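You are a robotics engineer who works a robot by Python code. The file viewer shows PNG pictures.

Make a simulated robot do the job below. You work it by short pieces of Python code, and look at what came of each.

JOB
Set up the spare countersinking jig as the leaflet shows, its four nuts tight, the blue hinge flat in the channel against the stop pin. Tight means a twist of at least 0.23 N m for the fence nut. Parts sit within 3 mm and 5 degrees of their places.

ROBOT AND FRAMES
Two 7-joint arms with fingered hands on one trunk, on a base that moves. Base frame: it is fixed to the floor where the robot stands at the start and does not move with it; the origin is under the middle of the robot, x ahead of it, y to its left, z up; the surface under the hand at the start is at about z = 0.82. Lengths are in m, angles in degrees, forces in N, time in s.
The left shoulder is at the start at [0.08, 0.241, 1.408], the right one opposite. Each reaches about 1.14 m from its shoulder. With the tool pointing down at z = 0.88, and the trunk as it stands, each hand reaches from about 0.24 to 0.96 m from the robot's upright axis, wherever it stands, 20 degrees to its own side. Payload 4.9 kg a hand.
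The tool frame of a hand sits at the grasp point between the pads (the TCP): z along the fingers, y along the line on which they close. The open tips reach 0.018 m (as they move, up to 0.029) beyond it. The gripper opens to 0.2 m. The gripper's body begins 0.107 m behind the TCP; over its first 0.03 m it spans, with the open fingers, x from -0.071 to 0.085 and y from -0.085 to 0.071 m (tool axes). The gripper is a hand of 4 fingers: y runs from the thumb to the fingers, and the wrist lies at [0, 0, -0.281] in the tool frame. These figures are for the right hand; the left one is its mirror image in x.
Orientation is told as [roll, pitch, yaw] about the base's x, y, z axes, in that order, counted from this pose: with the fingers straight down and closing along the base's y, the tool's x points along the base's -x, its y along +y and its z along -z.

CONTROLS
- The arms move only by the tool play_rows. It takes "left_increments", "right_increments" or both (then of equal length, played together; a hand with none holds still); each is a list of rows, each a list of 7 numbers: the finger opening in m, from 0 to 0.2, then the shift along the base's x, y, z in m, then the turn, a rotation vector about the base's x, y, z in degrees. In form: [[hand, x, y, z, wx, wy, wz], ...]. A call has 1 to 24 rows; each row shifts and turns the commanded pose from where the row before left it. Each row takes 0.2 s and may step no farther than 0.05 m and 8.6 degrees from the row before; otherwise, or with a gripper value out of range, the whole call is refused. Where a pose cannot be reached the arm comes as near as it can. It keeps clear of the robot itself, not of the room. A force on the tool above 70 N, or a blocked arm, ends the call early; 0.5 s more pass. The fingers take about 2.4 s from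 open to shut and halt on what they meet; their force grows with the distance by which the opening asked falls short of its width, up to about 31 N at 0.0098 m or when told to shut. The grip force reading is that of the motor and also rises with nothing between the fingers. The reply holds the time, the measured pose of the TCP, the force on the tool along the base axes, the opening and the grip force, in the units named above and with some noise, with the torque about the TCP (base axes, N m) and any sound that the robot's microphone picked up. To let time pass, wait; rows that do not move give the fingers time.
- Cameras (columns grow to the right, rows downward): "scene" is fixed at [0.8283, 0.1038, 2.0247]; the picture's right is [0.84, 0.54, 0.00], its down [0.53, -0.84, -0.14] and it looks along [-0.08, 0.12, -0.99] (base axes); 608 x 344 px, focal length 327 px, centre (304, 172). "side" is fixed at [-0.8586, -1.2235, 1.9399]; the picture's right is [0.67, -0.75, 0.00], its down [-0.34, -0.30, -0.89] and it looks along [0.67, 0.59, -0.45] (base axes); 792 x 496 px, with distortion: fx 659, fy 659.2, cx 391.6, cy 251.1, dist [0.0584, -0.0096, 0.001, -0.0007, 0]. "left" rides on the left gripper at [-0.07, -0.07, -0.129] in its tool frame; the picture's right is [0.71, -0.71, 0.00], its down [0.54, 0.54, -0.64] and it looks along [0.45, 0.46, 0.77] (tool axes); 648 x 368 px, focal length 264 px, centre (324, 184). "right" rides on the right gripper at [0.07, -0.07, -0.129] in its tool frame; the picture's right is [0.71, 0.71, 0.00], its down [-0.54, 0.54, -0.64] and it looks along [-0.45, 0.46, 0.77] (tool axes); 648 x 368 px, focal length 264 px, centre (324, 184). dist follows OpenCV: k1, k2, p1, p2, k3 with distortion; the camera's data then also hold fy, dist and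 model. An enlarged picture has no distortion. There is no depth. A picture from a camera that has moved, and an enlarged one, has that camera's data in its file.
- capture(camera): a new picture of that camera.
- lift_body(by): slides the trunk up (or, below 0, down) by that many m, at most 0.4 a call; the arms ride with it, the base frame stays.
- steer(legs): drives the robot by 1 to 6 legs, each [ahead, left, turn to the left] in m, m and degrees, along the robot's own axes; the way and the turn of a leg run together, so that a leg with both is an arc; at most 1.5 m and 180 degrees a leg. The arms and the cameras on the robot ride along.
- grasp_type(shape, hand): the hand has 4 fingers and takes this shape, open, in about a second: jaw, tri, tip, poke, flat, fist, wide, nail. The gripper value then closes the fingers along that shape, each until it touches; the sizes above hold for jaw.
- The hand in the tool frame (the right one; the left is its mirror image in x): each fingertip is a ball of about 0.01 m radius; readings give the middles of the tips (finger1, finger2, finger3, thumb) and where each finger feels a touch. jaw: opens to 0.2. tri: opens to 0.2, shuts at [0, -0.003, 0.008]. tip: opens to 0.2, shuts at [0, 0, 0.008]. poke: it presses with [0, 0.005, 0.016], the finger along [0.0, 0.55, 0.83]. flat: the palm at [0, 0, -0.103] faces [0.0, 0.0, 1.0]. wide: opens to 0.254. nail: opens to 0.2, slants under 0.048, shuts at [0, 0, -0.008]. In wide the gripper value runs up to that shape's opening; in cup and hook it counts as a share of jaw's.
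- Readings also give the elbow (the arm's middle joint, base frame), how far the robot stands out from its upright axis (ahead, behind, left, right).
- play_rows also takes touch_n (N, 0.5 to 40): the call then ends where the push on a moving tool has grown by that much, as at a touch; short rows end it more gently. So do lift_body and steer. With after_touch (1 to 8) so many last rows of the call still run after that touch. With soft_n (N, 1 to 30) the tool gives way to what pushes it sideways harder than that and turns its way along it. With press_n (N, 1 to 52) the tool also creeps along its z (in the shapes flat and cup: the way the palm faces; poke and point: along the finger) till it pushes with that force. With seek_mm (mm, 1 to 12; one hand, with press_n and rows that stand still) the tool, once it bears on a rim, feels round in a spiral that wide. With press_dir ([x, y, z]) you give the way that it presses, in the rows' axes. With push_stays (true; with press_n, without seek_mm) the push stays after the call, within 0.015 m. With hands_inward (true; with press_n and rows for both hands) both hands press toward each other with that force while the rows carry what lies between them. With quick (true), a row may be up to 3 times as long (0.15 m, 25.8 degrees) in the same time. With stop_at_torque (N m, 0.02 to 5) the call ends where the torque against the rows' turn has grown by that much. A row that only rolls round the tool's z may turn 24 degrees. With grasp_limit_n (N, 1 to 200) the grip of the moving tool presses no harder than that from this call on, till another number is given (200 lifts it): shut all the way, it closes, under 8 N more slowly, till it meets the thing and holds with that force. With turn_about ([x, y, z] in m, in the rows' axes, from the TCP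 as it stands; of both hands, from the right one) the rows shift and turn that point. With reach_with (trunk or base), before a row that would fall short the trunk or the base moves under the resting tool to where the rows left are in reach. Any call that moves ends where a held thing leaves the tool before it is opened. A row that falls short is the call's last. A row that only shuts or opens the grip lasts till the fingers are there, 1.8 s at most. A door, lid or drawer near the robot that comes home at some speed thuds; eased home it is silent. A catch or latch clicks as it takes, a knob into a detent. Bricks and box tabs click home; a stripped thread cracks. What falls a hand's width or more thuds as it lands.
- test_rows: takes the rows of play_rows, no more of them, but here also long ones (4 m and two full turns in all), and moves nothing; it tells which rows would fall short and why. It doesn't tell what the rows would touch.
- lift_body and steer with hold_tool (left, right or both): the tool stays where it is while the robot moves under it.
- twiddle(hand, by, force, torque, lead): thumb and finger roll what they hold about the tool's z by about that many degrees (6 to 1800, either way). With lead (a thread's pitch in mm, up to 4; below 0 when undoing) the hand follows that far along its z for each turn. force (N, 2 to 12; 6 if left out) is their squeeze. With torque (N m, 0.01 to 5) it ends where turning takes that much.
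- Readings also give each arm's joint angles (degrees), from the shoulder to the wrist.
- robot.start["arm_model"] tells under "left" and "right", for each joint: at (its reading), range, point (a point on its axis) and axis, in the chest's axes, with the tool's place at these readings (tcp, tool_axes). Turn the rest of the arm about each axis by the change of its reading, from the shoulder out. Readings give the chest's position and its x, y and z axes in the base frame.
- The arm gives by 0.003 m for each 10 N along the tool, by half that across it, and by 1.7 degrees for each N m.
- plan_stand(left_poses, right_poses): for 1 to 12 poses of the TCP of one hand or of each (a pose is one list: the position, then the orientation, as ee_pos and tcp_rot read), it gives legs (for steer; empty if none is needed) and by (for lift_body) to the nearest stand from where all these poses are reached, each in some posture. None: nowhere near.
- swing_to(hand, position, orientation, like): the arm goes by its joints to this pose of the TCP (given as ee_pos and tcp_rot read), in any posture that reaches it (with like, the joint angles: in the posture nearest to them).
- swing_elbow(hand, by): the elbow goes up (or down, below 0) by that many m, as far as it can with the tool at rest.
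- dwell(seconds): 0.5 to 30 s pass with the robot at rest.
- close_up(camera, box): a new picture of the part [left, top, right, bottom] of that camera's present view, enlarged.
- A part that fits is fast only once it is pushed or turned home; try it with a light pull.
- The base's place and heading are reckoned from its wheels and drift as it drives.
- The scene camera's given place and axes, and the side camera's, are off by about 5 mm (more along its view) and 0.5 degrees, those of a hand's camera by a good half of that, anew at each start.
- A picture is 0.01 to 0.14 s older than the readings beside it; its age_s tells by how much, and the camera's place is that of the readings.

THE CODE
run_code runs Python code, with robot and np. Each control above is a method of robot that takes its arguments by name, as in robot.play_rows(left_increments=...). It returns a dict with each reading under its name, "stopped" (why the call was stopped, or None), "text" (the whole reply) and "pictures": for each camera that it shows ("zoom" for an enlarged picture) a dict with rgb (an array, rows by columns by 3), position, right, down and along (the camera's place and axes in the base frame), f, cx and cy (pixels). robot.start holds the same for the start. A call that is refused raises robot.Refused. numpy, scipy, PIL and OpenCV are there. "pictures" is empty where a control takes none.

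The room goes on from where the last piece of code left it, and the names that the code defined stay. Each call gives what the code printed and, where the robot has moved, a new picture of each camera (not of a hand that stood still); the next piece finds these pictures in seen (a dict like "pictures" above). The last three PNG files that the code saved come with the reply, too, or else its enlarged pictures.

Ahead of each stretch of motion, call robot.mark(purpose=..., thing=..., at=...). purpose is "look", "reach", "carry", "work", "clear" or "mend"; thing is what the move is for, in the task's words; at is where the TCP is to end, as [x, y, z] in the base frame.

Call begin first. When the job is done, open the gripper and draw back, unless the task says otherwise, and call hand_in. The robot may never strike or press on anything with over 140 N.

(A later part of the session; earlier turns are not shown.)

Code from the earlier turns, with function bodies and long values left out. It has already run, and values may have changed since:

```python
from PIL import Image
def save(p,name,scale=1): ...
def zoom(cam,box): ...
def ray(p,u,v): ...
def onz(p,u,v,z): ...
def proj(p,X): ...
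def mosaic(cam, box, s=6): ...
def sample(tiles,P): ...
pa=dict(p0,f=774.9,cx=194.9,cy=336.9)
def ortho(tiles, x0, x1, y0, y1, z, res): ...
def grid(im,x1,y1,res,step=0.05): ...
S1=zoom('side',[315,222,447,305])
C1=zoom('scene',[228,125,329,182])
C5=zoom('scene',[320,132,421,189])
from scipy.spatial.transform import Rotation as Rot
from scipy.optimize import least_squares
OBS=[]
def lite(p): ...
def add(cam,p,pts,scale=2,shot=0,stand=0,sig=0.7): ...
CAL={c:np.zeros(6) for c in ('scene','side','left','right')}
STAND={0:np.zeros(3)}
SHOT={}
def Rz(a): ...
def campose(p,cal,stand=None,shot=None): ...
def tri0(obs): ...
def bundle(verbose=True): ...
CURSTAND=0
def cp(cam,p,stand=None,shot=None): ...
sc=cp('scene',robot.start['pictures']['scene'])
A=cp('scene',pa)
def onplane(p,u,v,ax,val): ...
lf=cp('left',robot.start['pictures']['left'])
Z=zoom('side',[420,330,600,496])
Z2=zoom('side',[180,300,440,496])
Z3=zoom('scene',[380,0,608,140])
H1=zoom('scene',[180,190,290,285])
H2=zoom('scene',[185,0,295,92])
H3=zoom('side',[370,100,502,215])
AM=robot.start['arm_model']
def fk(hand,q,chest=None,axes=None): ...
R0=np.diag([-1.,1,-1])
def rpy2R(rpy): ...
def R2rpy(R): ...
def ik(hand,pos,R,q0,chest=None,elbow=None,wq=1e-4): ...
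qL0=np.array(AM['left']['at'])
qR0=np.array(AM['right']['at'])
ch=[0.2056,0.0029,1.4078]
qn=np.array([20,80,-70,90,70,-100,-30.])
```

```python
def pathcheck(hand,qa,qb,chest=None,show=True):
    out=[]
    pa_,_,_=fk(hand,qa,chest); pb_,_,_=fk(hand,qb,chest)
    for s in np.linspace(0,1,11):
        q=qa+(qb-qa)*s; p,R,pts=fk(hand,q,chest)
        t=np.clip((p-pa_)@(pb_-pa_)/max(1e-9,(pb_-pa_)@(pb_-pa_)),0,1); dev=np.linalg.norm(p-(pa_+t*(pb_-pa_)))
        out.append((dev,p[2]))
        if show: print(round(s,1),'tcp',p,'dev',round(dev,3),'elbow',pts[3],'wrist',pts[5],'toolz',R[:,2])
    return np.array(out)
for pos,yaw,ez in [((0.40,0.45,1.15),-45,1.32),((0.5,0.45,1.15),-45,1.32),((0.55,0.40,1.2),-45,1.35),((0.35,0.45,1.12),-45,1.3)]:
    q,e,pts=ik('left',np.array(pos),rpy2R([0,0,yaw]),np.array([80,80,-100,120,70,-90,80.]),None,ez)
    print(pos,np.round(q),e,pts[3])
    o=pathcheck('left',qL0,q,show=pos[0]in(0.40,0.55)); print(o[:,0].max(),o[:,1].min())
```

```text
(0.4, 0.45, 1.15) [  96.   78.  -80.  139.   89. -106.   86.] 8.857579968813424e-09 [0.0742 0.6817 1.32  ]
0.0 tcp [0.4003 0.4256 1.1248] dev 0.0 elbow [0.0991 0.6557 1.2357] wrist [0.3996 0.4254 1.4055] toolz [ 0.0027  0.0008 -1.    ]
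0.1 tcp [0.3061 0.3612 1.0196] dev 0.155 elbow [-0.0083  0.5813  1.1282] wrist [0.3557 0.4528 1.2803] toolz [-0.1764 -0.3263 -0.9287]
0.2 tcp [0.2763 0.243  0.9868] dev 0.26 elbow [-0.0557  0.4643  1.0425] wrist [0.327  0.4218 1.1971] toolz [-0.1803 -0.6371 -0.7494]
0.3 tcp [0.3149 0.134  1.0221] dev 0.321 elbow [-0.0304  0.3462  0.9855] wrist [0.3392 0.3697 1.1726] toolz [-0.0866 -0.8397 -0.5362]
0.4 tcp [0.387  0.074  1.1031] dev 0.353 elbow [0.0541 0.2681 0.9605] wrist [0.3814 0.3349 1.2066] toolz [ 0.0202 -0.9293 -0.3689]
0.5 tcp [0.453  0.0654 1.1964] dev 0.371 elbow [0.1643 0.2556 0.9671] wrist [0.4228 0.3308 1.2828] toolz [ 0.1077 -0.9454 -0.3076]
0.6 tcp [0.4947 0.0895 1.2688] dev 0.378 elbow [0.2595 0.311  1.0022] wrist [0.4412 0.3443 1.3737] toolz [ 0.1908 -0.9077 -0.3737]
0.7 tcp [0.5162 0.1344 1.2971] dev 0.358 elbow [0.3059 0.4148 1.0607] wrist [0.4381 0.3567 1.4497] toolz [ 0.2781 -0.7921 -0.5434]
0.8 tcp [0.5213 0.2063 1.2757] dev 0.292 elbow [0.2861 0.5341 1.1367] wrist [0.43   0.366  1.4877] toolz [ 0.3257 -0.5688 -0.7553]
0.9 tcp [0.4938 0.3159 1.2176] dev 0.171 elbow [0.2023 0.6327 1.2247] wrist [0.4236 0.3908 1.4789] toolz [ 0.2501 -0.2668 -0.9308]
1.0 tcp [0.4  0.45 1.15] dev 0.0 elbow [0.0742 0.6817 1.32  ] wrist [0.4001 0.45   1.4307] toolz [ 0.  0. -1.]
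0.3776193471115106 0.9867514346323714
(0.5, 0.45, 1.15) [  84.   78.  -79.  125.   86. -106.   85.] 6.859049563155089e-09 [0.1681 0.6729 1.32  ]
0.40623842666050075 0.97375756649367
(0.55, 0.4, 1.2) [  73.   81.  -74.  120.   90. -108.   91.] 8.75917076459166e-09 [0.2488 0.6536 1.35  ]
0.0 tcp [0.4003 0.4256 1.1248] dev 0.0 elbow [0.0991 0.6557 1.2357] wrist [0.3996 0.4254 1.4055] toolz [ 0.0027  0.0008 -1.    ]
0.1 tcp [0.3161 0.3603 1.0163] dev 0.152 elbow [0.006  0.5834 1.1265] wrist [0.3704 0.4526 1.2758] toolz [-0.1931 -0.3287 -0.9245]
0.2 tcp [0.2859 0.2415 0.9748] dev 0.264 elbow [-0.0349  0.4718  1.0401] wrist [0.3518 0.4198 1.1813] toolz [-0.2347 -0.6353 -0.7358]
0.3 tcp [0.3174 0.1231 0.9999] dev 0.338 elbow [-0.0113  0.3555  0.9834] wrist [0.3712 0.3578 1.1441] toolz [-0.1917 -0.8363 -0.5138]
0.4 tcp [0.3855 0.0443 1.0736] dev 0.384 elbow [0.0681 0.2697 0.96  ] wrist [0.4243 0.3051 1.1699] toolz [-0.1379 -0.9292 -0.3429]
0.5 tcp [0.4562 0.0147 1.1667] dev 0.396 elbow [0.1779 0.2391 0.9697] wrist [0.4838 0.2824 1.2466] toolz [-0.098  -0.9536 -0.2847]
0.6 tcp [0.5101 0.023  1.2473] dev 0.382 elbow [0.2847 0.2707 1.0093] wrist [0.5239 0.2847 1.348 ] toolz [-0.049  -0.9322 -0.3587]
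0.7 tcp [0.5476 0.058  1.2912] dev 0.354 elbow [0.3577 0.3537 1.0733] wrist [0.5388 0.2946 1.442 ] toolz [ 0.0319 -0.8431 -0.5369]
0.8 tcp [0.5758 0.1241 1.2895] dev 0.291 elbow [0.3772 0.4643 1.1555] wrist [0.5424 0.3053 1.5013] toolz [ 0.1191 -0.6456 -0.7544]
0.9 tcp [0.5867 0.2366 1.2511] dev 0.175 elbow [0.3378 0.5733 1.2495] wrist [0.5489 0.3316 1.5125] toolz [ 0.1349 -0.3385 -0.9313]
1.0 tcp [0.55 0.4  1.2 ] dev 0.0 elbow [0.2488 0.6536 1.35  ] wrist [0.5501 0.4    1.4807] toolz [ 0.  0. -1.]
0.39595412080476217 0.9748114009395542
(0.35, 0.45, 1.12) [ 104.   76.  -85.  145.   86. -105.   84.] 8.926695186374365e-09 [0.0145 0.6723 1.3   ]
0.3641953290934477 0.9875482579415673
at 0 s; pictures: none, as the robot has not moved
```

```python
Zc=cp('side',Z2)
for uv in [(15,185),(215,330),(356,245)]:
    o,d=ray(Zc,*uv); dh=d[:2]/np.linalg.norm(d[:2]); n=np.array([dh[1],-dh[0]])
    t=-(o[:2]@dh)/np.linalg.norm(d[:2]); print(uv,'lateral',round(o[:2]@n,3),n,'z at axis',round((o+t*d)[2],3))
Z3c=cp('scene',Z3)
for z in (1.05,1.1,1.15,1.2): print('dado corner',onz(Z3c,287,166,z))
Hc=cp('side',H3)
def tri(*rs):
    A=np.zeros((3,3));b=np.zeros(3)
    for o,d in rs: M=np.eye(3)-np.outer(d,d); A+=M;b+=M@o
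    return np.linalg.solve(A,b)
# far wall from floor line in side view
for uv in [(510,150),(735,283)]: print('floor far',onz(Zc,*uv,0))
for uv in [(465,145),(355,205),(5,405)]: print('floor left',onz(Zc,*uv,0))
# leaflet edge: side + scene
print('BR front',tri(ray(cp('scene',C1),797/2,205/2),ray(cp('side',S1),372/2,432/2)))
print('base rear right',onz(cp('scene',C5),194/2,464/2,0.824))
E=zoom('side',[320,170,400,230]); save(E,'a.png',2); print(E['f'],E['cx'],E['cy'])
E2=zoom('right',[440,150,548,300]); save(E2,'b.png',2); print(E2['f'],E2['cx'],E2['cy'])
```

```text
(15, 185) lateral -0.254 [ 0.9047 -0.426 ] z at axis 0.917
(215, 330) lateral -0.081 [ 0.8488 -0.5286] z at axis 0.664
(356, 245) lateral 0.078 [ 0.7877 -0.6161] z at axis 0.752
dado corner [1.0415 0.8098 1.05  ]
dado corner [1.0307 0.7739 1.1   ]
dado corner [1.0199 0.7381 1.15  ]
dado corner [1.0091 0.7022 1.2   ]
floor far [1.0304 0.6919 0.    ]
floor far [1.0141 0.1308 0.    ]
floor left [0.9836 0.7683 0.    ]
floor left [0.7177 0.7841 0.    ]
floor left [ 0.017   0.8072 -0.    ]
BR front [0.6437 0.3343 0.8291]
base rear right [0.8341 0.3269 0.824 ]
5482.4 658.6 673.7
648.1 -93.1 83.4
at 0 s; pictures: a.png, b.png
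```

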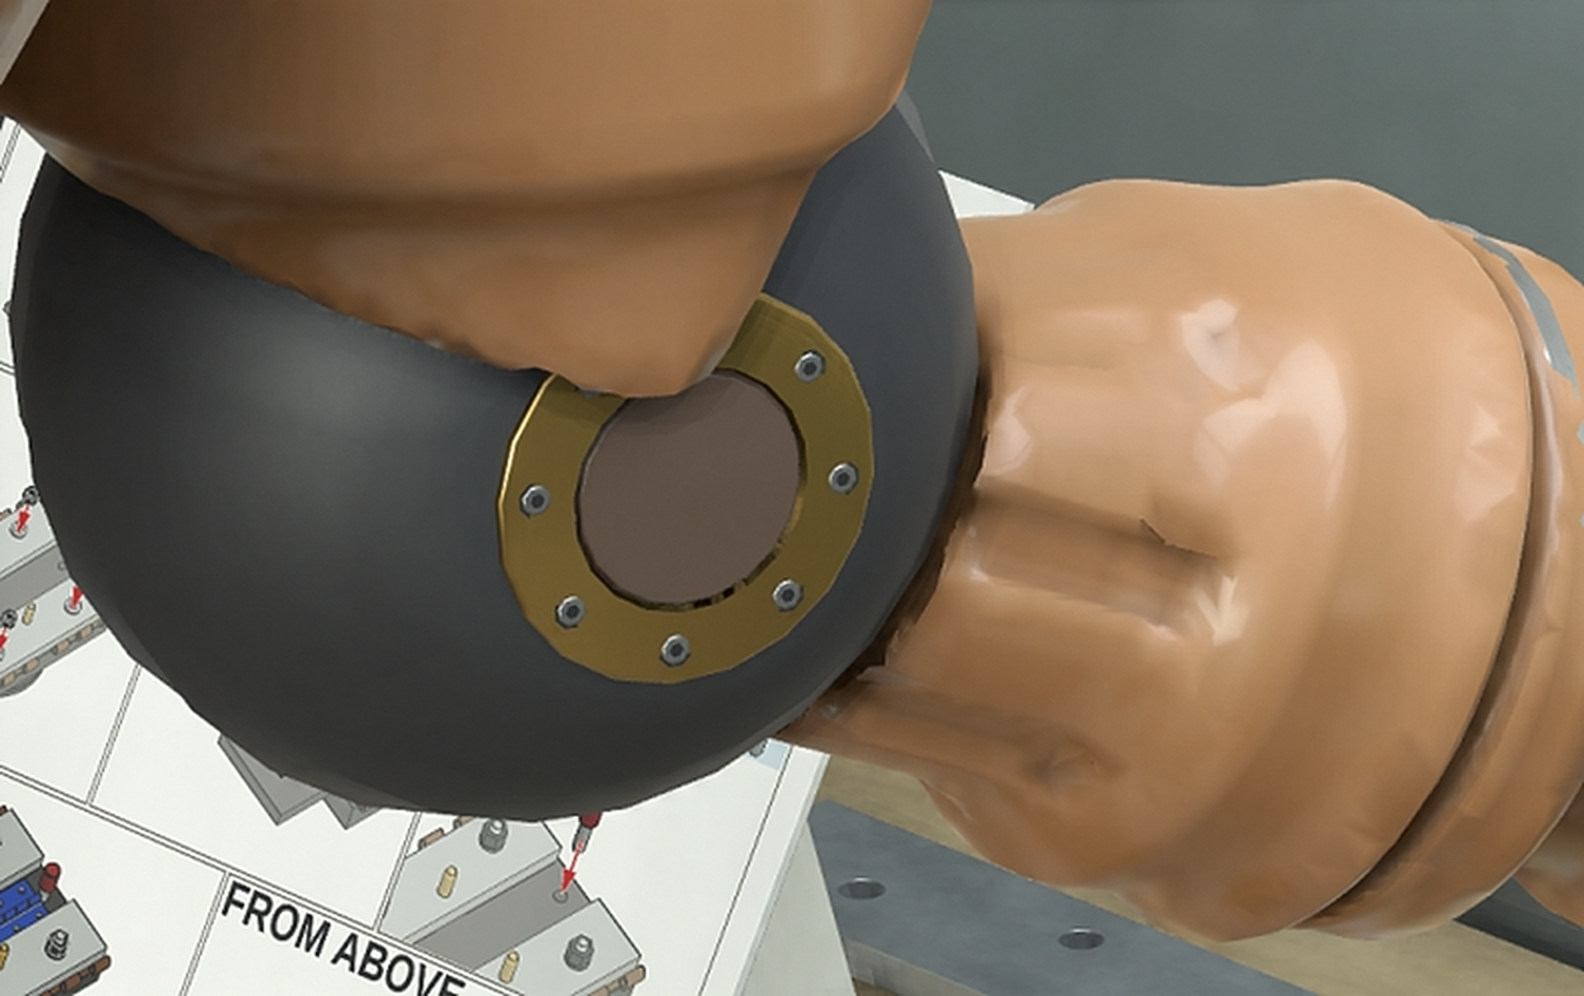

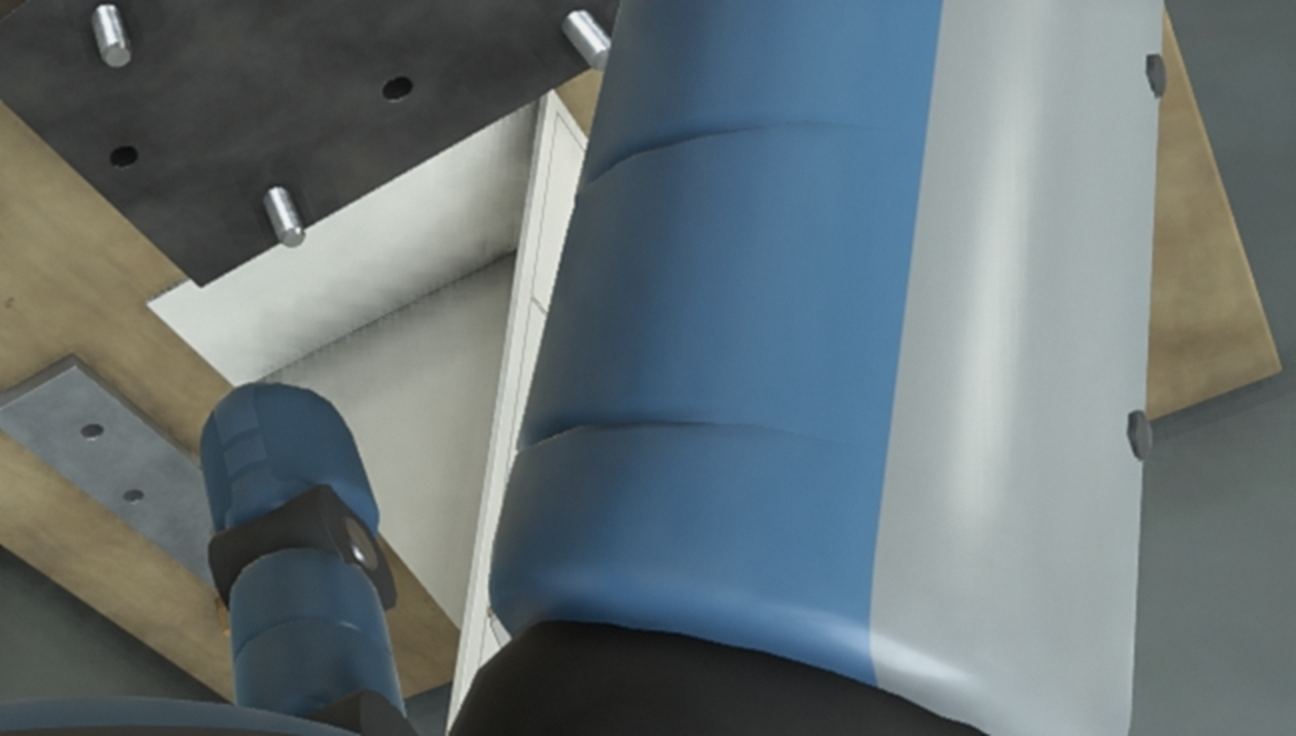

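```python
sd=cp('side',robot.start['pictures']['side'])
print('stool corner',tri(ray(cp('side',Z),186,406),ray(sc,118,253)),tri(ray(cp('side',Z),572,271),ray(sc,165,343)))
LAST=dict(robot.start); LOG=[]
def show(r,hands=('right',)):
    print('t',r.get('t'),'stopped:',r['stopped'])
    for h in hands:
        print(' ',h,'pos',r[h+'_ee_pos'],'rot',r[h+'_tcp_rot'],'F',r[h+'_contact_force'],'T',r[h+'_ft_torque'],'open',r[h+'_opening'],'grip',r[h+'_finger_force'])
        print('   q',r[h+'_joint angles'],'elbow',r[h+'_elbow'],'chest',r['chest position'])
        print('   tips',r[h+'_fingertips'])
    known=('_ee_pos','_tcp_rot','_contact_force','_ft_torque','_opening','_finger_force','_shape','_fingertips','_joint angles','_elbow')
    for l in r['text'].split('\n'):
        k=l.split(':')[0]
        if not(k.endswith(known) or k in('t','trunk travel left (down, up)','robot x, y, heading','stands out','chest position','chest axes')): print('   >',l)
def rec(r):
    global LAST
    LAST=r; LOG.append({k:v for k,v in r.items() if k!='pictures'}); return r
q,e,pts=ik('left',np.array([0.40,0.44,1.15]),rpy2R([0,0,170]),np.array([96,78,-80,139,89,-106,-60.]),None,1.33)
print(np.round(q),e,pts[3])
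robot.mark(purpose='reach',thing='fence bar behind the leaflet (left arm into its forward posture)',at=[0.40,0.44,1.15])
try:
    r=rec(robot.swing_to(hand='left',position=[0.40,0.44,1.15],orientation=[0,0,170],like=[float(x) for x in q])); show(r,('left','right')); print(r['stands out'])
except robot.Refused as ex: print('refused',ex)
```

```text
stool corner [ 0.2398 -0.4279  0.6161] [ 0.6189 -0.6053  0.6301]
[  95.   79.  -81.  139.   90. -104.  -57.] 7.181688312148818e-10 [0.0797 0.6837 1.33  ]
refused it found no way there; nothing moved
at 0 s; pictures: scene, side
```

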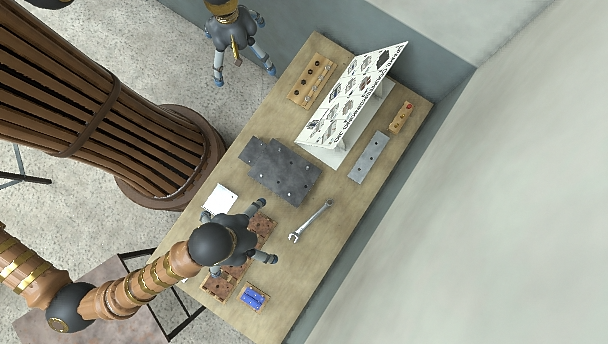

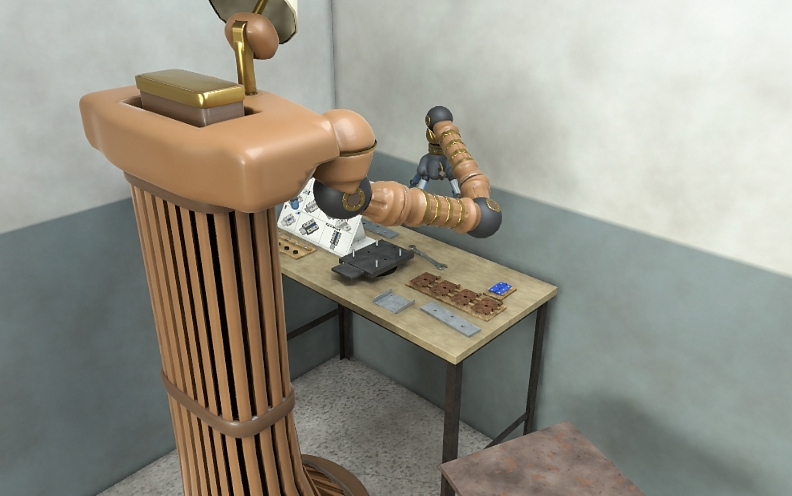

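```python
from scipy.optimize import minimize
def fkm(hand,Q,chest=None):
    return [fk(hand,q,chest) for q in Q]
qE=np.array([80.,72,-80,128,80,-106,-40])
def segcost(qa,qb,n=7):
    F=fkm('left',[qa+(qb-qa)*s for s in np.linspace(0,1,n)])
    P=np.array([f[0] for f in F]); a,b=P[0],P[-1]
    t=np.clip((P-a)@(b-a)/((b-a)@(b-a)+1e-9),0,1); dev=np.linalg.norm(P-(a+t[:,None]*(b-a)),axis=1)
    sink=min(a[2],b[2])-P[:,2]
    r=[np.maximum(dev-0.12,0)*10,np.maximum(sink-0.01,0)*20,np.maximum(1.03-P[:,2],0)*20,np.maximum(P[:,0]-0.56,0)*10,np.maximum(P[:,1]-0.55,0)*10,np.maximum(0.22-P[:,1],0)*10,np.maximum(0.33-P[:,0],0)*10]
    return np.concatenate(r),dev.max(),sink.max(),P
lo,hi=np.array(AM['left']['range']).T
def f(x):
    qm,qe=x[:7],x[7:]
    p,R,_=fk('left',qe)
    return np.concatenate([segcost(qL0,qm)[0],segcost(qm,qe)[0],(R[:,2]-[0,0,-1])*10,(p-[0.36,0.52,1.15])*8,(qm-(qL0+qe)/2)*0.002,(qe-qE)*0.001,[(qm[6]-(qL0[6]+qe[6])/2)*0.05]])
best=None
for seed in range(3):
    rng=np.random.default_rng(seed)
    x0=np.concatenate([(qL0+qE)/2+rng.normal(0,15,7),qE]); x0=np.clip(x0,np.r_[lo,lo]+4,np.r_[hi,hi]-4)
    s=least_squares(f,x0,bounds=(np.r_[lo,lo]+3,np.r_[hi,hi]-3),max_nfev=40)
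    print(round(s.cost,4),np.round(s.x))
    if best is None or s.cost<best.cost: best=s
qm,qe=best.x[:7],best.x[7:]
pathcheck('left',qL0,qm); pathcheck('left',qm,qe);
```

```text
0.0426 [ -48.   -9.   99.  144.  125.  -73.   47.  104.   73.  -76.  136.   87. -112.  -40.]
0.0426 [ -48.   -9.   99.  144.  125.  -73.   47.  104.   73.  -76.  136.   87. -112.  -40.]
1.999 [ -30.   -1.   49.   71.  161. -112.   46.  104.   56.  -84.  126.   64. -112.  -41.]
0.0 tcp [0.4003 0.4256 1.1248] dev 0.0 elbow [0.0991 0.6557 1.2357] wrist [0.3996 0.4254 1.4055] toolz [ 0.0027  0.0008 -1.    ]
0.1 tcp [0.3919 0.3886 1.1134] dev 0.039 elbow [0.0732 0.6369 1.1954] wrist [0.3853 0.4434 1.3886] toolz [ 0.0237 -0.1953 -0.9805]
0.2 tcp [0.3884 0.3514 1.1136] dev 0.073 elbow [0.0507 0.6128 1.1572] wrist [0.3702 0.4587 1.3723] toolz [ 0.0649 -0.3821 -0.9219]
0.3 tcp [0.3895 0.3169 1.1249] dev 0.098 elbow [0.0323 0.5839 1.1215] wrist [0.355  0.4713 1.3568] toolz [ 0.1232 -0.55   -0.8261]
0.4 tcp [0.3942 0.2876 1.1466] dev 0.115 elbow [0.0188 0.5512 1.0887] wrist [0.3398 0.4815 1.3422] toolz [ 0.1941 -0.6907 -0.6967]
0.5 tcp [0.401  0.2655 1.1774] dev 0.121 elbow [0.0106 0.5154 1.059 ] wrist [0.325  0.4895 1.3287] toolz [ 0.2711 -0.7976 -0.5389]
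0.6 tcp [0.4081 0.2522 1.2154] dev 0.116 elbow [0.0083 0.4776 1.0329] wrist [0.3108 0.4955 1.3163] toolz [ 0.3468 -0.8664 -0.3592]
0.7 tcp [0.4135 0.2484 1.2588] dev 0.101 elbow [0.0119 0.4388 1.0104] wrist [0.2975 0.4998 1.3052] toolz [ 0.4136 -0.8953 -0.1654]
0.8 tcp [0.4153 0.2543 1.3052] dev 0.076 elbow [0.0215 0.4001 0.992 ] wrist [0.2851 0.5027 1.2955] toolz [ 0.4641 -0.8851  0.0346]
0.9 tcp [0.4118 0.2691 1.3525] dev 0.042 elbow [0.037  0.3625 0.9777] wrist [0.2738 0.5047 1.2873] toolz [ 0.492  -0.839   0.2323]
1.0 tcp [0.4017 0.2917 1.3983] dev 0.0 elbow [0.058  0.3269 0.9677] wrist [0.2636 0.5058 1.2806] toolz [ 0.4925 -0.7625  0.4197]
0.0 tcp [0.4017 0.2917 1.3983] dev 0.0 elbow [0.058  0.3269 0.9677] wrist [0.2636 0.5058 1.2806] toolz [ 0.4925 -0.7625  0.4197]
0.1 tcp [0.4171 0.2743 1.3971] dev 0.023 elbow [0.1004 0.2771 0.9608] wrist [0.2887 0.4864 1.2656] toolz [ 0.458  -0.7555  0.4686]
0.2 tcp [0.4328 0.256  1.4168] dev 0.051 elbow [0.1613 0.2548 0.9665] wrist [0.3199 0.4742 1.2809] toolz [ 0.4025 -0.777   0.4842]
0.3 tcp [0.4464 0.2392 1.4459] dev 0.084 elbow [0.2266 0.2655 0.9842] wrist [0.3479 0.4717 1.3232] toolz [ 0.3511 -0.8279  0.4375]
0.4 tcp [0.4586 0.2242 1.4701] dev 0.114 elbow [0.2817 0.308  1.0122] wrist [0.3652 0.4742 1.3831] toolz [ 0.333  -0.8905  0.3102]
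0.5 tcp [0.4733 0.2142 1.4757] dev 0.131 elbow [0.3138 0.3752 1.0486] wrist [0.371  0.474  1.4475] toolz [ 0.3647 -0.9257  0.1008]
0.6 tcp [0.4927 0.2184 1.4537] dev 0.129 elbow [0.3148 0.456  1.0909] wrist [0.3714 0.4669 1.5018] toolz [ 0.4323 -0.8853 -0.1714]
0.7 tcp [0.5113 0.2497 1.4018] dev 0.117 elbow [0.2816 0.5375 1.137 ] wrist [0.3747 0.4567 1.5332] toolz [ 0.4869 -0.7375 -0.4679]
0.8 tcp [0.5124 0.3166 1.3257] dev 0.121 elbow [0.2159 0.6068 1.185 ] wrist [0.3833 0.455  1.533 ] toolz [ 0.4602 -0.4933 -0.7382]
0.9 tcp [0.4721 0.4138 1.2381] dev 0.091 elbow [0.1241 0.653  1.2339] wrist [0.3884 0.4743 1.4991] toolz [ 0.2987 -0.2155 -0.9297]
1.0 tcp [0.3707 0.5181 1.1556] dev 0.0 elbow [0.0152 0.6679 1.2832] wrist [0.3707 0.5184 1.4363] toolz [ 0.0003 -0.0011 -1.    ]
at 0 s; pictures: none, as the robot has not moved
```

```python
pm,Rm,_=fk('left',qm); pe,Re,_=fk('left',qe)
print(pm,R2rpy(Rm),pe,R2rpy(Re))
fl=lambda a:[float(x) for x in a]
robot.mark(purpose='reach',thing='fence bar behind the leaflet (left arm into its forward posture)',at=fl(pe))
try:
    r=rec(robot.swing_to(hand='left',position=fl(pm),orientation=fl(R2rpy(Rm)),like=fl(qm))); show(r,('left',))
    if r['stopped'] is None:
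        r=rec(robot.swing_to(hand='left',position=fl(pe),orientation=[0,0,float(R2rpy(Re)[2])],like=fl(qe))); show(r,('left','right')); print(r['stands out'])
except robot.Refused as ex: print('refused',ex)
```

```text
[0.4017 0.2917 1.3983] [167.3905 -64.5322 136.7712] [0.3707 0.5181 1.1556] [   0.0611   -0.009  -158.7672]
refused it found no way there; nothing moved
at 0 s; pictures: scene, side
```

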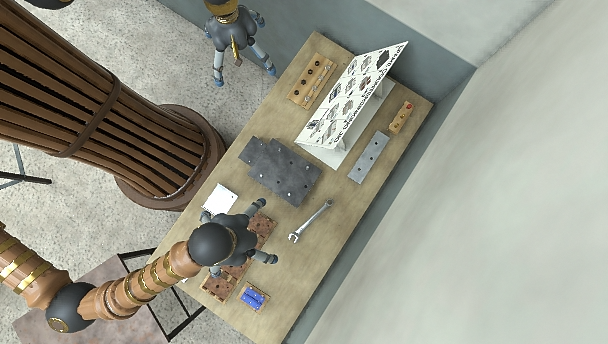

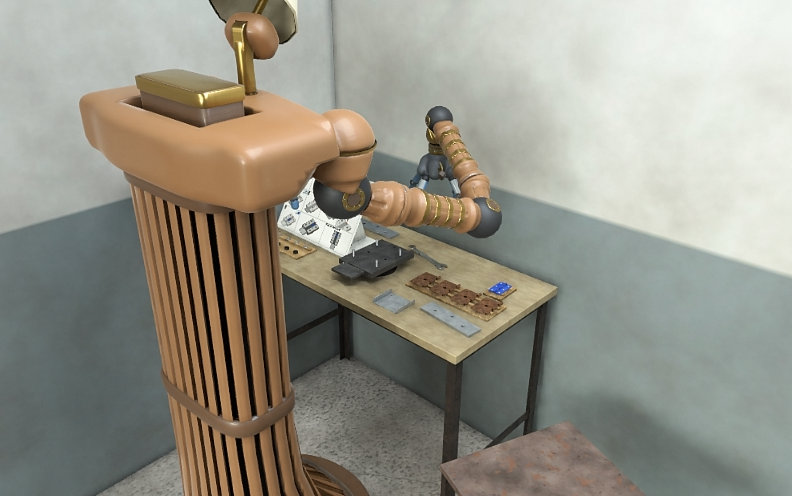

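```python
def T(**k):
    try: print(robot.test_rows(**k)['text'])
    except robot.Refused as ex: print('refused',ex)
    print('--')
# as seen from a stand at (0.24,-0.03)
p=np.array(LAST['left_ee_pos'])
for tgt in [(0.669,0.466,1.12),(0.69,0.695,1.12),(0.5,0.185,0.95),(0.31,0.6,0.9)]:
    d=np.array(tgt)-p
    T(left_increments=[[0.1,*fl(d/8),0,0,-10]]*8)
T(left_increments=[[0.1,0.03,-0.02,-0.035,0,0,0]]*10+[[0.1,0.0,0.035,0.03,0,0,0]]*10)
```

```text
left hand would fall short: row 6, 7, 8 (row 6: joint 1, 2, 6 at its end (1 is at the shoulder); short by 0.025 m and 7.0 degrees; another posture of the arm reaches the last pose; with reach_with the robot looks for a place from which the rows are in reach)
left fingertips at the last pose, as now bent (base frame): [[0.687, 0.357, 1.113], [0.776, 0.484, 1.113], [0.649, 0.573, 1.113], [0.56, 0.446, 1.113]]
--
left hand would fall short: row 7, 8 (row 7: joint 1, 2, 6 at its end (1 is at the shoulder); short by 0.045 m and 9.0 degrees; another posture of the arm reaches the last pose; with reach_with the robot looks for a place from which the rows are in reach)
left fingertips at the last pose, as now bent (base frame): [[0.708, 0.586, 1.113], [0.797, 0.713, 1.113], [0.67, 0.802, 1.113], [0.581, 0.675, 1.113]]
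--
left hand would fall short: row 6, 7, 8 (row 6: joint 1, 6 at its end (1 is at the shoulder); short by 0.03 m and 8.0 degrees; another posture of the arm reaches the last pose; with reach_with the robot looks for a place from which the rows are in reach)
left fingertips at the last pose, as now bent (base frame): [[0.518, 0.076, 0.943], [0.608, 0.203, 0.943], [0.48, 0.293, 0.943], [0.391, 0.165, 0.943]]
--
every row is in reach
left fingertips at the last pose, as now bent (base frame): [[0.328, 0.49, 0.893], [0.417, 0.618, 0.893], [0.29, 0.707, 0.893], [0.201, 0.58, 0.893]]
--
left hand would fall short: row 5, 6, 7, 8, 9, 10, 11, 12, 13, 14, 15, 16, 17, 18, 19, 20 (row 5: joint 1 at its end (1 is at the shoulder); short by 0.013 m and 0.0 degrees; another posture of the arm reaches the last pose; with reach_with the robot looks for a place from which the rows are in reach)
left fingertips at the last pose, as now bent (base frame): [[0.813, 0.576, 1.065], [0.703, 0.686, 1.065], [0.593, 0.576, 1.065], [0.703, 0.466, 1.065]]
--
at 0 s; pictures: scene, side
```

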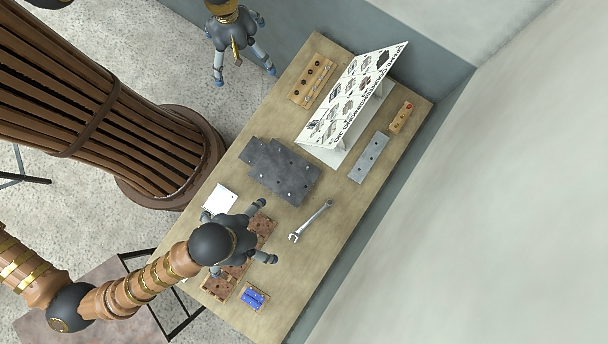

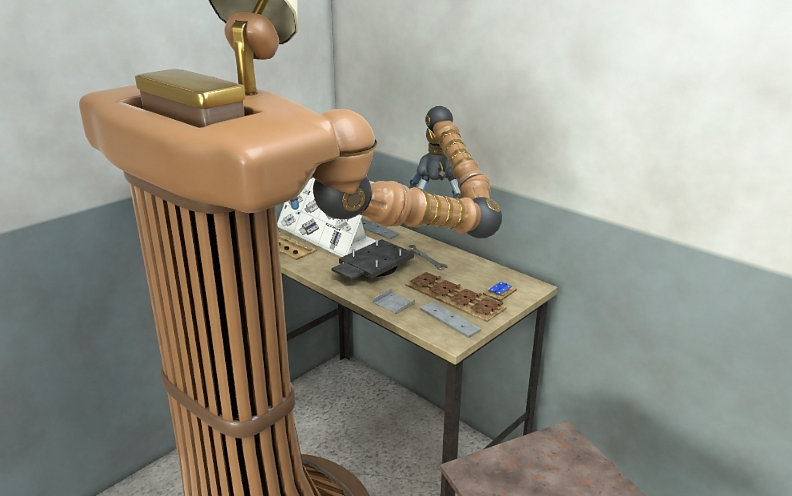

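```python
def chest_at(x,y,hd,lift):
    Q=Rz(np.radians(hd)); return Q@np.array([0.0056,0.003,0])+np.array([x,y,1.4078+lift]),(Q@np.array(robot.start['chest axes']).T).T
def ik2(hand,pos,R,q0,ch,elbow):
    lo,hi=np.array(AM[hand]['range']).T
    def f(q):
        p,Rt,pts=fk(hand,q,*ch)
        return np.concatenate([(p-pos)*100,Rot.from_matrix(Rt@R.T).as_rotvec()*30,(q-q0)*1e-4,[(pts[3][2]-elbow)*0.5]])
    s=least_squares(f,np.clip(q0,lo+0.1,hi-0.1),bounds=(lo,hi),max_nfev=60)
    p,Rt,pts=fk(hand,s.x,*ch); return s.x,np.linalg.norm(p-pos),pts
for lift in (0.2,):
    ch=chest_at(0.25,0.05,-33,lift)
    for nm,pos,yaw in [('park',(0.5,0.53,1.14),-45),('farbar',(0.909,0.40,0.84),-45),('farbar up',(0.909,0.40,1.0),-45),('pin',(0.93,0.665,0.87),-45),('pin up',(0.93,0.665,1.12),-45),('w4',(0.597,0.6525,0.846),-90),('n1',(0.547,0.503,0.84),-90),('sNL',(0.623,0.274,0.89),-90),('sNR',(0.62,0.159,0.89),-90),('sFR',(0.739,0.155,0.89),-90),('sFL',(0.743,0.27,0.89),-180)]:
        for ez in (0.9,1.6):
            q,e,pts=ik2('left',np.array(pos),rpy2R([0,0,yaw]),np.array([-70,-50,100,110,70,-90,30.]),ch,ez); print(nm,np.round(q),round(e,4),pts[3])
ch=chest_at(0.25,0.05,-33,0.1)
for nm,pos,yaw in [('l4',(0.697,-0.249,0.846),-90),('bar',(0.57,-0.196,0.84),45),('tray',(0.53,0,0.84),0),('sFL',(0.743,0.27,0.895),130),('sNL',(0.623,0.274,0.895),90)]:
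    for ez in (0.9,1.6):
        q,e,pts=ik2('right',np.array(pos),rpy2R([0,0,yaw]),qR0,ch,ez); print(nm,np.round(q),round(e,4),pts[3])
```

```text
park [  18.  -43.   72.  140.   46. -115.   17.] 0.0 [0.1727 0.3226 1.2724]
park [  8. -66.  67. 140.  57. -94.  34.] 0.0 [0.1016 0.4149 1.4112]
farbar [-67. -13. 109.  84.  12. -88.  34.] 0.0 [0.5065 0.3159 1.1757]
farbar [-82. -66.  49.  84.  64. -50.  83.] 0.0 [0.6457 0.5555 1.4011]
farbar up [ -66.  -17.  110.  104.   17. -109.   39.] 0.0001 [0.5096 0.343  1.1837]
farbar up [-69. -66.  66. 104.  60. -75.  80.] 0.0 [0.5665 0.5947 1.4106]
pin [-75. -40. 116.  53.  37. -77.  21.] 0.0001 [0.5789 0.4844 1.2781]
pin [-75. -64.  64.  53.  82. -54.  36.] 0.0001 [0.6084 0.5708 1.3953]
pin up [ -82.  -36.  147.   84.   21. -114.   16.] 0.0 [0.5924 0.4641 1.2675]
pin up [-61. -66.  91.  84.  66. -89.  43.] 0.0 [0.5192 0.6138 1.4269]
w4 [  0. -12.  91.  89.  12. -89. -59.] 0.0001 [0.3906 0.2953 1.1712]
w4 [-30. -66.  47.  89.  59. -51.  -8.] 0.0 [0.2948 0.5763 1.4006]
n1 [ 53. -24.  33. 107.  13. -87. -51.] 0.0001 [0.2977 0.178  1.1862]
n1 [-21. -66.  34. 107.  40. -53.  12.] 0.0 [0.2382 0.5434 1.3948]
sNL [ 52. -35.   1. 124.   0. -89. -19.] 0.0 [0.2347 0.1365 1.2199]
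sNL [-61. -66.  25. 124.  25. -63.  71.] 0.0 [0.4928 0.6    1.3918]
sNR [ 16. -37.   0. 125.   0. -88.  17.] 0.0 [0.2262 0.2781 1.2241]
sNR [-98. -66.  24. 125.  24. -63. 109.] 0.0 [0.7173 0.4965 1.3915]
sFR [ -8. -23.  21. 116.   8. -94.  23.] 0.0 [0.3548 0.3111 1.1809]
sFR [-96. -66.  37. 116.  39. -62.  90.] 0.0 [0.7144 0.5025 1.396 ]
sFL [ -8. -27.  33. 115.  14. -92. -79.] 0.0001 [0.3342 0.3368 1.193 ]
sFL [-74. -66.  38. 115.  40. -61. -23.] 0.0 [0.5855 0.5806 1.3962]
l4 [  22.   13.  -58.   96.   11. -102.    5.] 0.0 [ 0.286  -0.2759  1.0775]
l4 [  26.   64. -117.   96.   59.  -69.   49.] 0.0002 [ 0.4224 -0.5115  1.2936]
bar [  88.   15. -131.  113.   11. -103. -121.] 0.0 [ 0.1685 -0.287   1.0686]
bar [  14.   80. -140.  113.   54.  -51.  -52.] 0.0 [ 0.5015 -0.496   1.399 ]
tray [  70.   10. -139.  111.    7. -104.  -52.] 0.0 [ 0.2019 -0.2471  1.0621]
tray [  -3.   67. -129.  111.   51.  -66.    8.] 0.0 [ 0.5508 -0.3682  1.3107]
sFL [ -45.   54.  -73.   56.   51.  -83. -155.] 0.0 [ 0.5395 -0.083   1.2542]
sFL [ -53.   84. -137.   56.  115.  -49. -151.] 0.0 [ 0.5922 -0.0182  1.4334]
sNL [ -47.   34.  -53.   78.   27.  -99. -114.] 0.0 [ 0.4387 -0.0969  1.1497]
sNL [ -40.   70. -109.   78.   73.  -68.  -88.] 0.0001 [ 0.5935 -0.1053  1.3413]
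at 0 s; pictures: none, as the robot has not moved
```

```python
from scipy.interpolate import PchipInterpolator
from scipy.spatial.transform import Slerp
def W2O(p,R=None):
    s=STAND[CURSTAND]; Q=Rz(s[2]); q=Q.T@(np.asarray(p,float)-[s[0],s[1],0])
    return q if R is None else (q,Q.T@R)
def O2W(p,R=None):
    s=STAND[CURSTAND]; Q=Rz(s[2]); q=Q@np.asarray(p,float)+[s[0],s[1],0]
    return q if R is None else (q,Q@R)
def meas(h,r=None):
    r=r or LAST; return np.array(r[h+'_ee_pos']),rpy2R(r[h+'_tcp_rot'])
CMD={h:meas(h) for h in('left','right')}   # commanded pose, odometry frame
OPEN={'left':0.2,'right':0.2}
YAW={'left':0.,'right':0.}
def Ryaw(yaw,tilt=(0,0)):
    "hand down with yaw; tilt = rotation vector (deg) about base x,y"
    return Rot.from_rotvec(np.radians([tilt[0],tilt[1],0])).as_matrix()@Rz(np.radians(yaw))@R0
def decomp(R,near):
    z=-R[:,2]; ax=np.cross([0,0,1.],z); s=np.linalg.norm(ax); tv=ax/s*np.arcsin(min(1,s)) if s>1e-9 else np.zeros(3)
    M=Rot.from_rotvec(-tv).as_matrix()@R@R0.T; y=np.degrees(np.arctan2(M[1,0],M[0,0]))
    return y+360*np.round((near-y)/360),np.degrees(tv[:2])
def mkrows(h,wps,step=0.035,astep=7.5,nmin=1,ease=True,opening=None,n=None):
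    """wps: list of (pos_world, yaw, tilt[, opening]); smooth path from the commanded pose"""
    p0,Rc=O2W(*CMD[h]); y0,t0=decomp(Rc,YAW[h]); o0=OPEN[h]
    K=[np.r_[p0,y0,t0,o0]]
    for w in wps:
        w=list(w)+[None]*(4-len(w))
        K.append(np.r_[w[0] if w[0] is not None else K[-1][:3],K[-1][3] if w[1] is None else w[1],K[-1][4:6] if w[2] is None else w[2],(K[-1][6] if opening is None else opening) if w[3] is None else w[3]])
    K=np.array(K); D=np.diff(K,axis=0)
    L=np.maximum(np.maximum(np.linalg.norm(D[:,:3],axis=1)/step,np.linalg.norm(D[:,3:6],axis=1)/astep),1e-3)
    s=np.r_[0,np.cumsum(L)]; F=PchipInterpolator(s,K) if len(K)>2 else (lambda u:K[0]+(K[1]-K[0])*(np.asarray(u)[:,None]/s[-1]))
    N=n or max(nmin,int(np.ceil(s[-1]+(1 if ease and s[-1]>1.5 else 0))))
    while True:
        w=np.ones(N)
        if ease and N>=3: w[0]=w[-1]=0.5
        u=np.r_[0,np.cumsum(w)]/w.sum()*s[-1]; S=F(u)
        poses=[W2O(k[:3],Ryaw(k[3],k[4:6])) for k in S]
        rows=[[float(np.clip(S[i+1][6],0,0.2)),*fl(poses[i+1][0]-poses[i][0]),*fl(np.degrees(Rot.from_matrix(poses[i+1][1]@poses[i][1].T).as_rotvec()))] for i in range(N)]
        a=np.array(rows)
        if np.linalg.norm(a[:,1:4],axis=1).max()<0.0495 and np.linalg.norm(a[:,4:],axis=1).max()<8.55: return rows
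        N+=1
def advance(h,rows):
    p,R=CMD[h]
    for w in rows:
        p=p+np.array(w[1:4]); R=Rot.from_rotvec(np.radians(w[4:7])).as_matrix()@R
        YAW[h]=decomp(O2W(p,R)[1],YAW[h])[0]
    CMD[h]=(p,R); OPEN[h]=rows[-1][0]
def resync(h):
    CMD[h]=meas(h); YAW[h]=decomp(O2W(*CMD[h])[1],YAW[h])[0]
def play(left=None,right=None,test=True,**kw):
    rows={h:list(x) for h,x in(('left',left),('right',right)) if x is not None}
    n=max(len(x) for x in rows.values())
    for h in rows: rows[h]=rows[h]+[[rows[h][-1][0],0,0,0,0,0,0]]*(n-len(rows[h]))
    k=int(np.ceil(n/24)); edges=np.linspace(0,n,k+1).round().astype(int)
    for a,b in zip(edges[:-1],edges[1:]):
        args={h+'_increments':rows[h][a:b] for h in rows}
        if test:
            t=robot.test_rows(**args)['text']
            if 'every row is in reach' not in t: raise RuntimeError(t)
        r=rec(robot.play_rows(**args,**kw))
        for h in rows: advance(h,rows[h][a:b])
        if r['stopped'] is not None or 'press_n' in kw or 'soft_n' in kw:
            for h in rows: resync(h)
        if r['stopped'] is not None: break
    return r
def go(h,wps,step=0.035,astep=7.5,nmin=1,opening=None,ease=True,hold=0,**kw):
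    rows=mkrows(h,wps,step,astep,nmin,ease,opening); rows+= [[rows[-1][0],0,0,0,0,0,0]]*hold
    return play(**{h:rows},**kw)
def err(h):
    p,R=meas(h); return np.round((p-CMD[h][0])*1000,2),np.round(np.degrees(Rot.from_matrix(R@CMD[h][1].T).as_rotvec()),2)
robot.mark(purpose='reach',thing='hinge leaf (take a stand at the table)',at=[0.70,-0.03,1.12])
r=rec(robot.grasp_type(shape='tip',hand='right')); show(r)
r=go('left',[((0.55,0.58,1.15),-45,(0,0),0.12)],step=0.03); show(r,('left',)); print(err('left'))
```

```text
t 0.9 stopped: None
  right pos [0.7033, -0.0271, 1.12] rot [-0.1, 0.0, 0.0] F [-0.5, 0.3, -0.4] T [0.01, -0.01, 0.04] open 0.1998 grip 0.1
   q [19.5, 65.9, -63.1, 92.6, 64.3, -115.5, -28.6] elbow [0.4831, -0.345, 1.2437] chest [0.0056, 0.0029, 1.4078]
   tips [[0.1401, 0.0007, -0.0081], [-0.0001, 0.1088, 0.0075], [-0.14, 0.0002, -0.0085], [-0.0007, -0.1097, 0.0089]]
Traceback (most recent call last):
  File "code20", line 73, in <module>
    r=go('left',[((0.55,0.58,1.15),-45,(0,0),0.12)],step=0.03); show(r,('left',)); print(err('left'))
  File "code20", line 68, in go
    return play(**{h:rows},**kw)
  File "code20", line 59, in play
    if 'every row is in reach' not in t: raise RuntimeError(t)
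                                         ^^^^^^^^^^^^^^^^^^^^^
RuntimeError: left hand would fall short: row 4, 7 (row 4: joint 2, 6 at its end (1 is at the shoulder); short by 0.018 m and 4.0 degrees; another posture of the arm reaches the last pose; with reach_with the robot looks for a place from which the rows are in reach)
left fingertips at the last pose, as now bent (base frame): [[0.627, 0.501, 1.143], [0.627, 0.656, 1.143], [0.471, 0.657, 1.143], [0.471, 0.501, 1.143]]
at 1 s; pictures: scene, side
```

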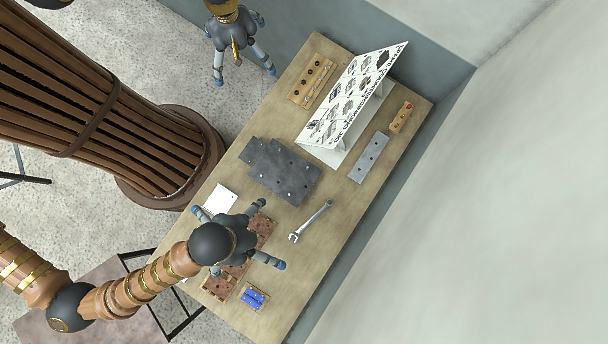

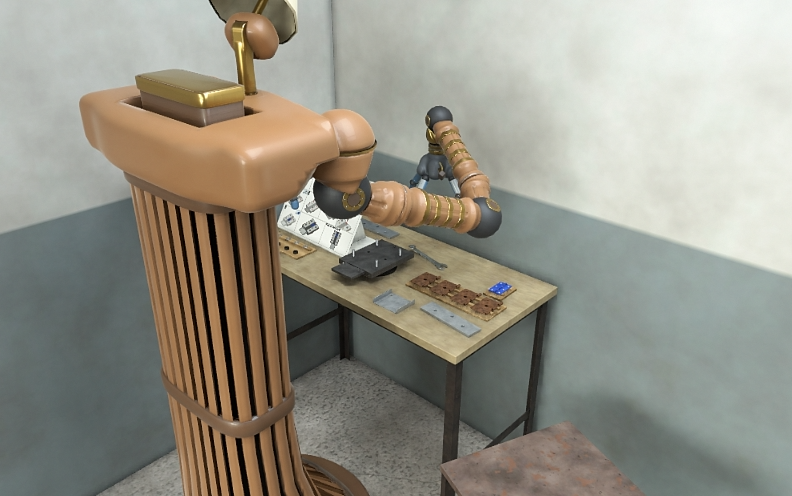

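```python
r=rec(robot.lift_body(by=0.10,hold_tool='both')); show(r,('left','right')); print(err('left'),err('right'))
r=go('left',[((0.55,0.58,1.13),-45,(0,0),0.12)],step=0.03); show(r,('left',)); print(err('left'), r['stands out'])
```

```text
t 3.0 stopped: None
  left pos [0.403, 0.4276, 1.1219] rot [-0.1, 0.1, 0.1] F [0.0, 0.1, 0.0] T [0.01, 0.02, 0.01] open 0.1999 grip 0.0
   q [-80.9, -60.6, 86.0, 138.6, 66.9, -109.0, 126.7] elbow [0.0604, 0.6322, 1.2831] chest [0.0065, 0.0022, 1.5068]
   tips [[-0.1103, -0.0003, 0.0083], [-0.0002, 0.1095, 0.0069], [0.11, -0.0006, 0.0084], [0.0003, -0.1103, 0.0083]]
  right pos [0.7043, -0.0276, 1.1211] rot [-0.1, 0.0, 0.0] F [-0.5, -0.4, 0.7] T [0.0, 0.0, 0.03] open 0.1996 grip 0.0
   q [21.6, 59.6, -69.0, 90.9, 58.0, -108.5, -31.8] elbow [0.4629, -0.35, 1.294] chest [0.0065, 0.0022, 1.5068]
   tips [[0.1457, 0.0009, -0.013], [-0.0001, 0.1088, 0.0075], [-0.1462, 0.0002, -0.0139], [-0.0007, -0.1097, 0.0089]]
(array([-1.1,  0.6, -0.2]), array([0., 0., 0.])) (array([ 0.6, -0.5,  1.2]), array([0. , 0.1, 0. ]))
t 5.8 stopped: None
  left pos [0.5498, 0.5783, 1.1324] rot [-0.1, -0.2, -44.9] F [0.0, 0.0, -0.6] T [-0.02, -0.01, -0.01] open 0.1194 grip 0.1
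   q [-93.7, -63.1, 100.7, 106.8, 66.3, -106.6, 59.6] elbow [0.1475, 0.6392, 1.31] chest [0.0061, 0.0037, 1.5068]
   tips [[-0.0692, 0.0, 0.0077], [0.0003, 0.0697, 0.0078], [0.0695, -0.0007, 0.0079], [0.0005, -0.07, 0.0076]]
   > left joints allow a turn about the tool's z of: [230.0, -110.0]
(array([-0.2, -1.7,  2.4]), array([-0.21, -0.07,  0.1 ])) [0.864, 0.3, 0.727, 0.435]
at 6 s; pictures: scene, left, side
```

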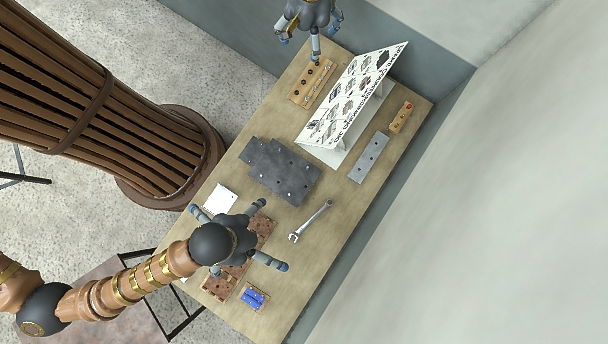

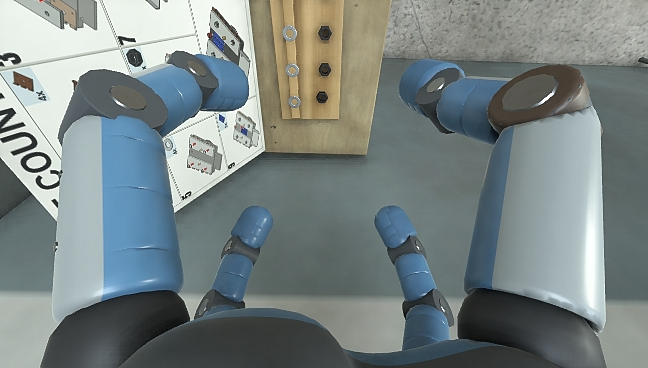

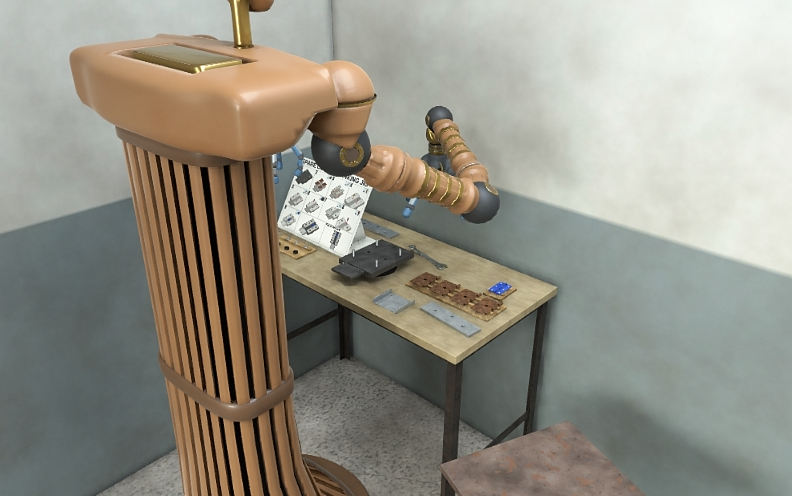

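```python
TL=mosaic('side',[270,150,390,265])
V=zoom('side',[262,150,394,233]); save(V,'b.png',2); print(V['f'],V['cx'],V['cy'])
TLc=[cp('side',t) for t in TL]
BR=np.array([0.6437,0.3343,0.8291]); ey=np.array([0.0262,0.99966,0]); up=np.array([0.156,-0.004,0.254]); up/=np.linalg.norm(up)
a=np.arange(0.43,-0.01,-0.00028); b=np.arange(0.31,-0.005,-0.00028)
Bm,Am=np.meshgrid(b,a,indexing='ij')
Image.fromarray(sample(TLc,BR+Am[...,None]*ey+Bm[...,None]*up)).save('a.png')
L2=zoom('left',[255,10,375,130]); save(L2,'c.png',2); print(L2['f'],L2['cx'],L2['cy'])
```

```text
3959.8 777.1 606.7
810.2 351.6 533.6
at 6 s; pictures: b.png, a.png, c.png
```

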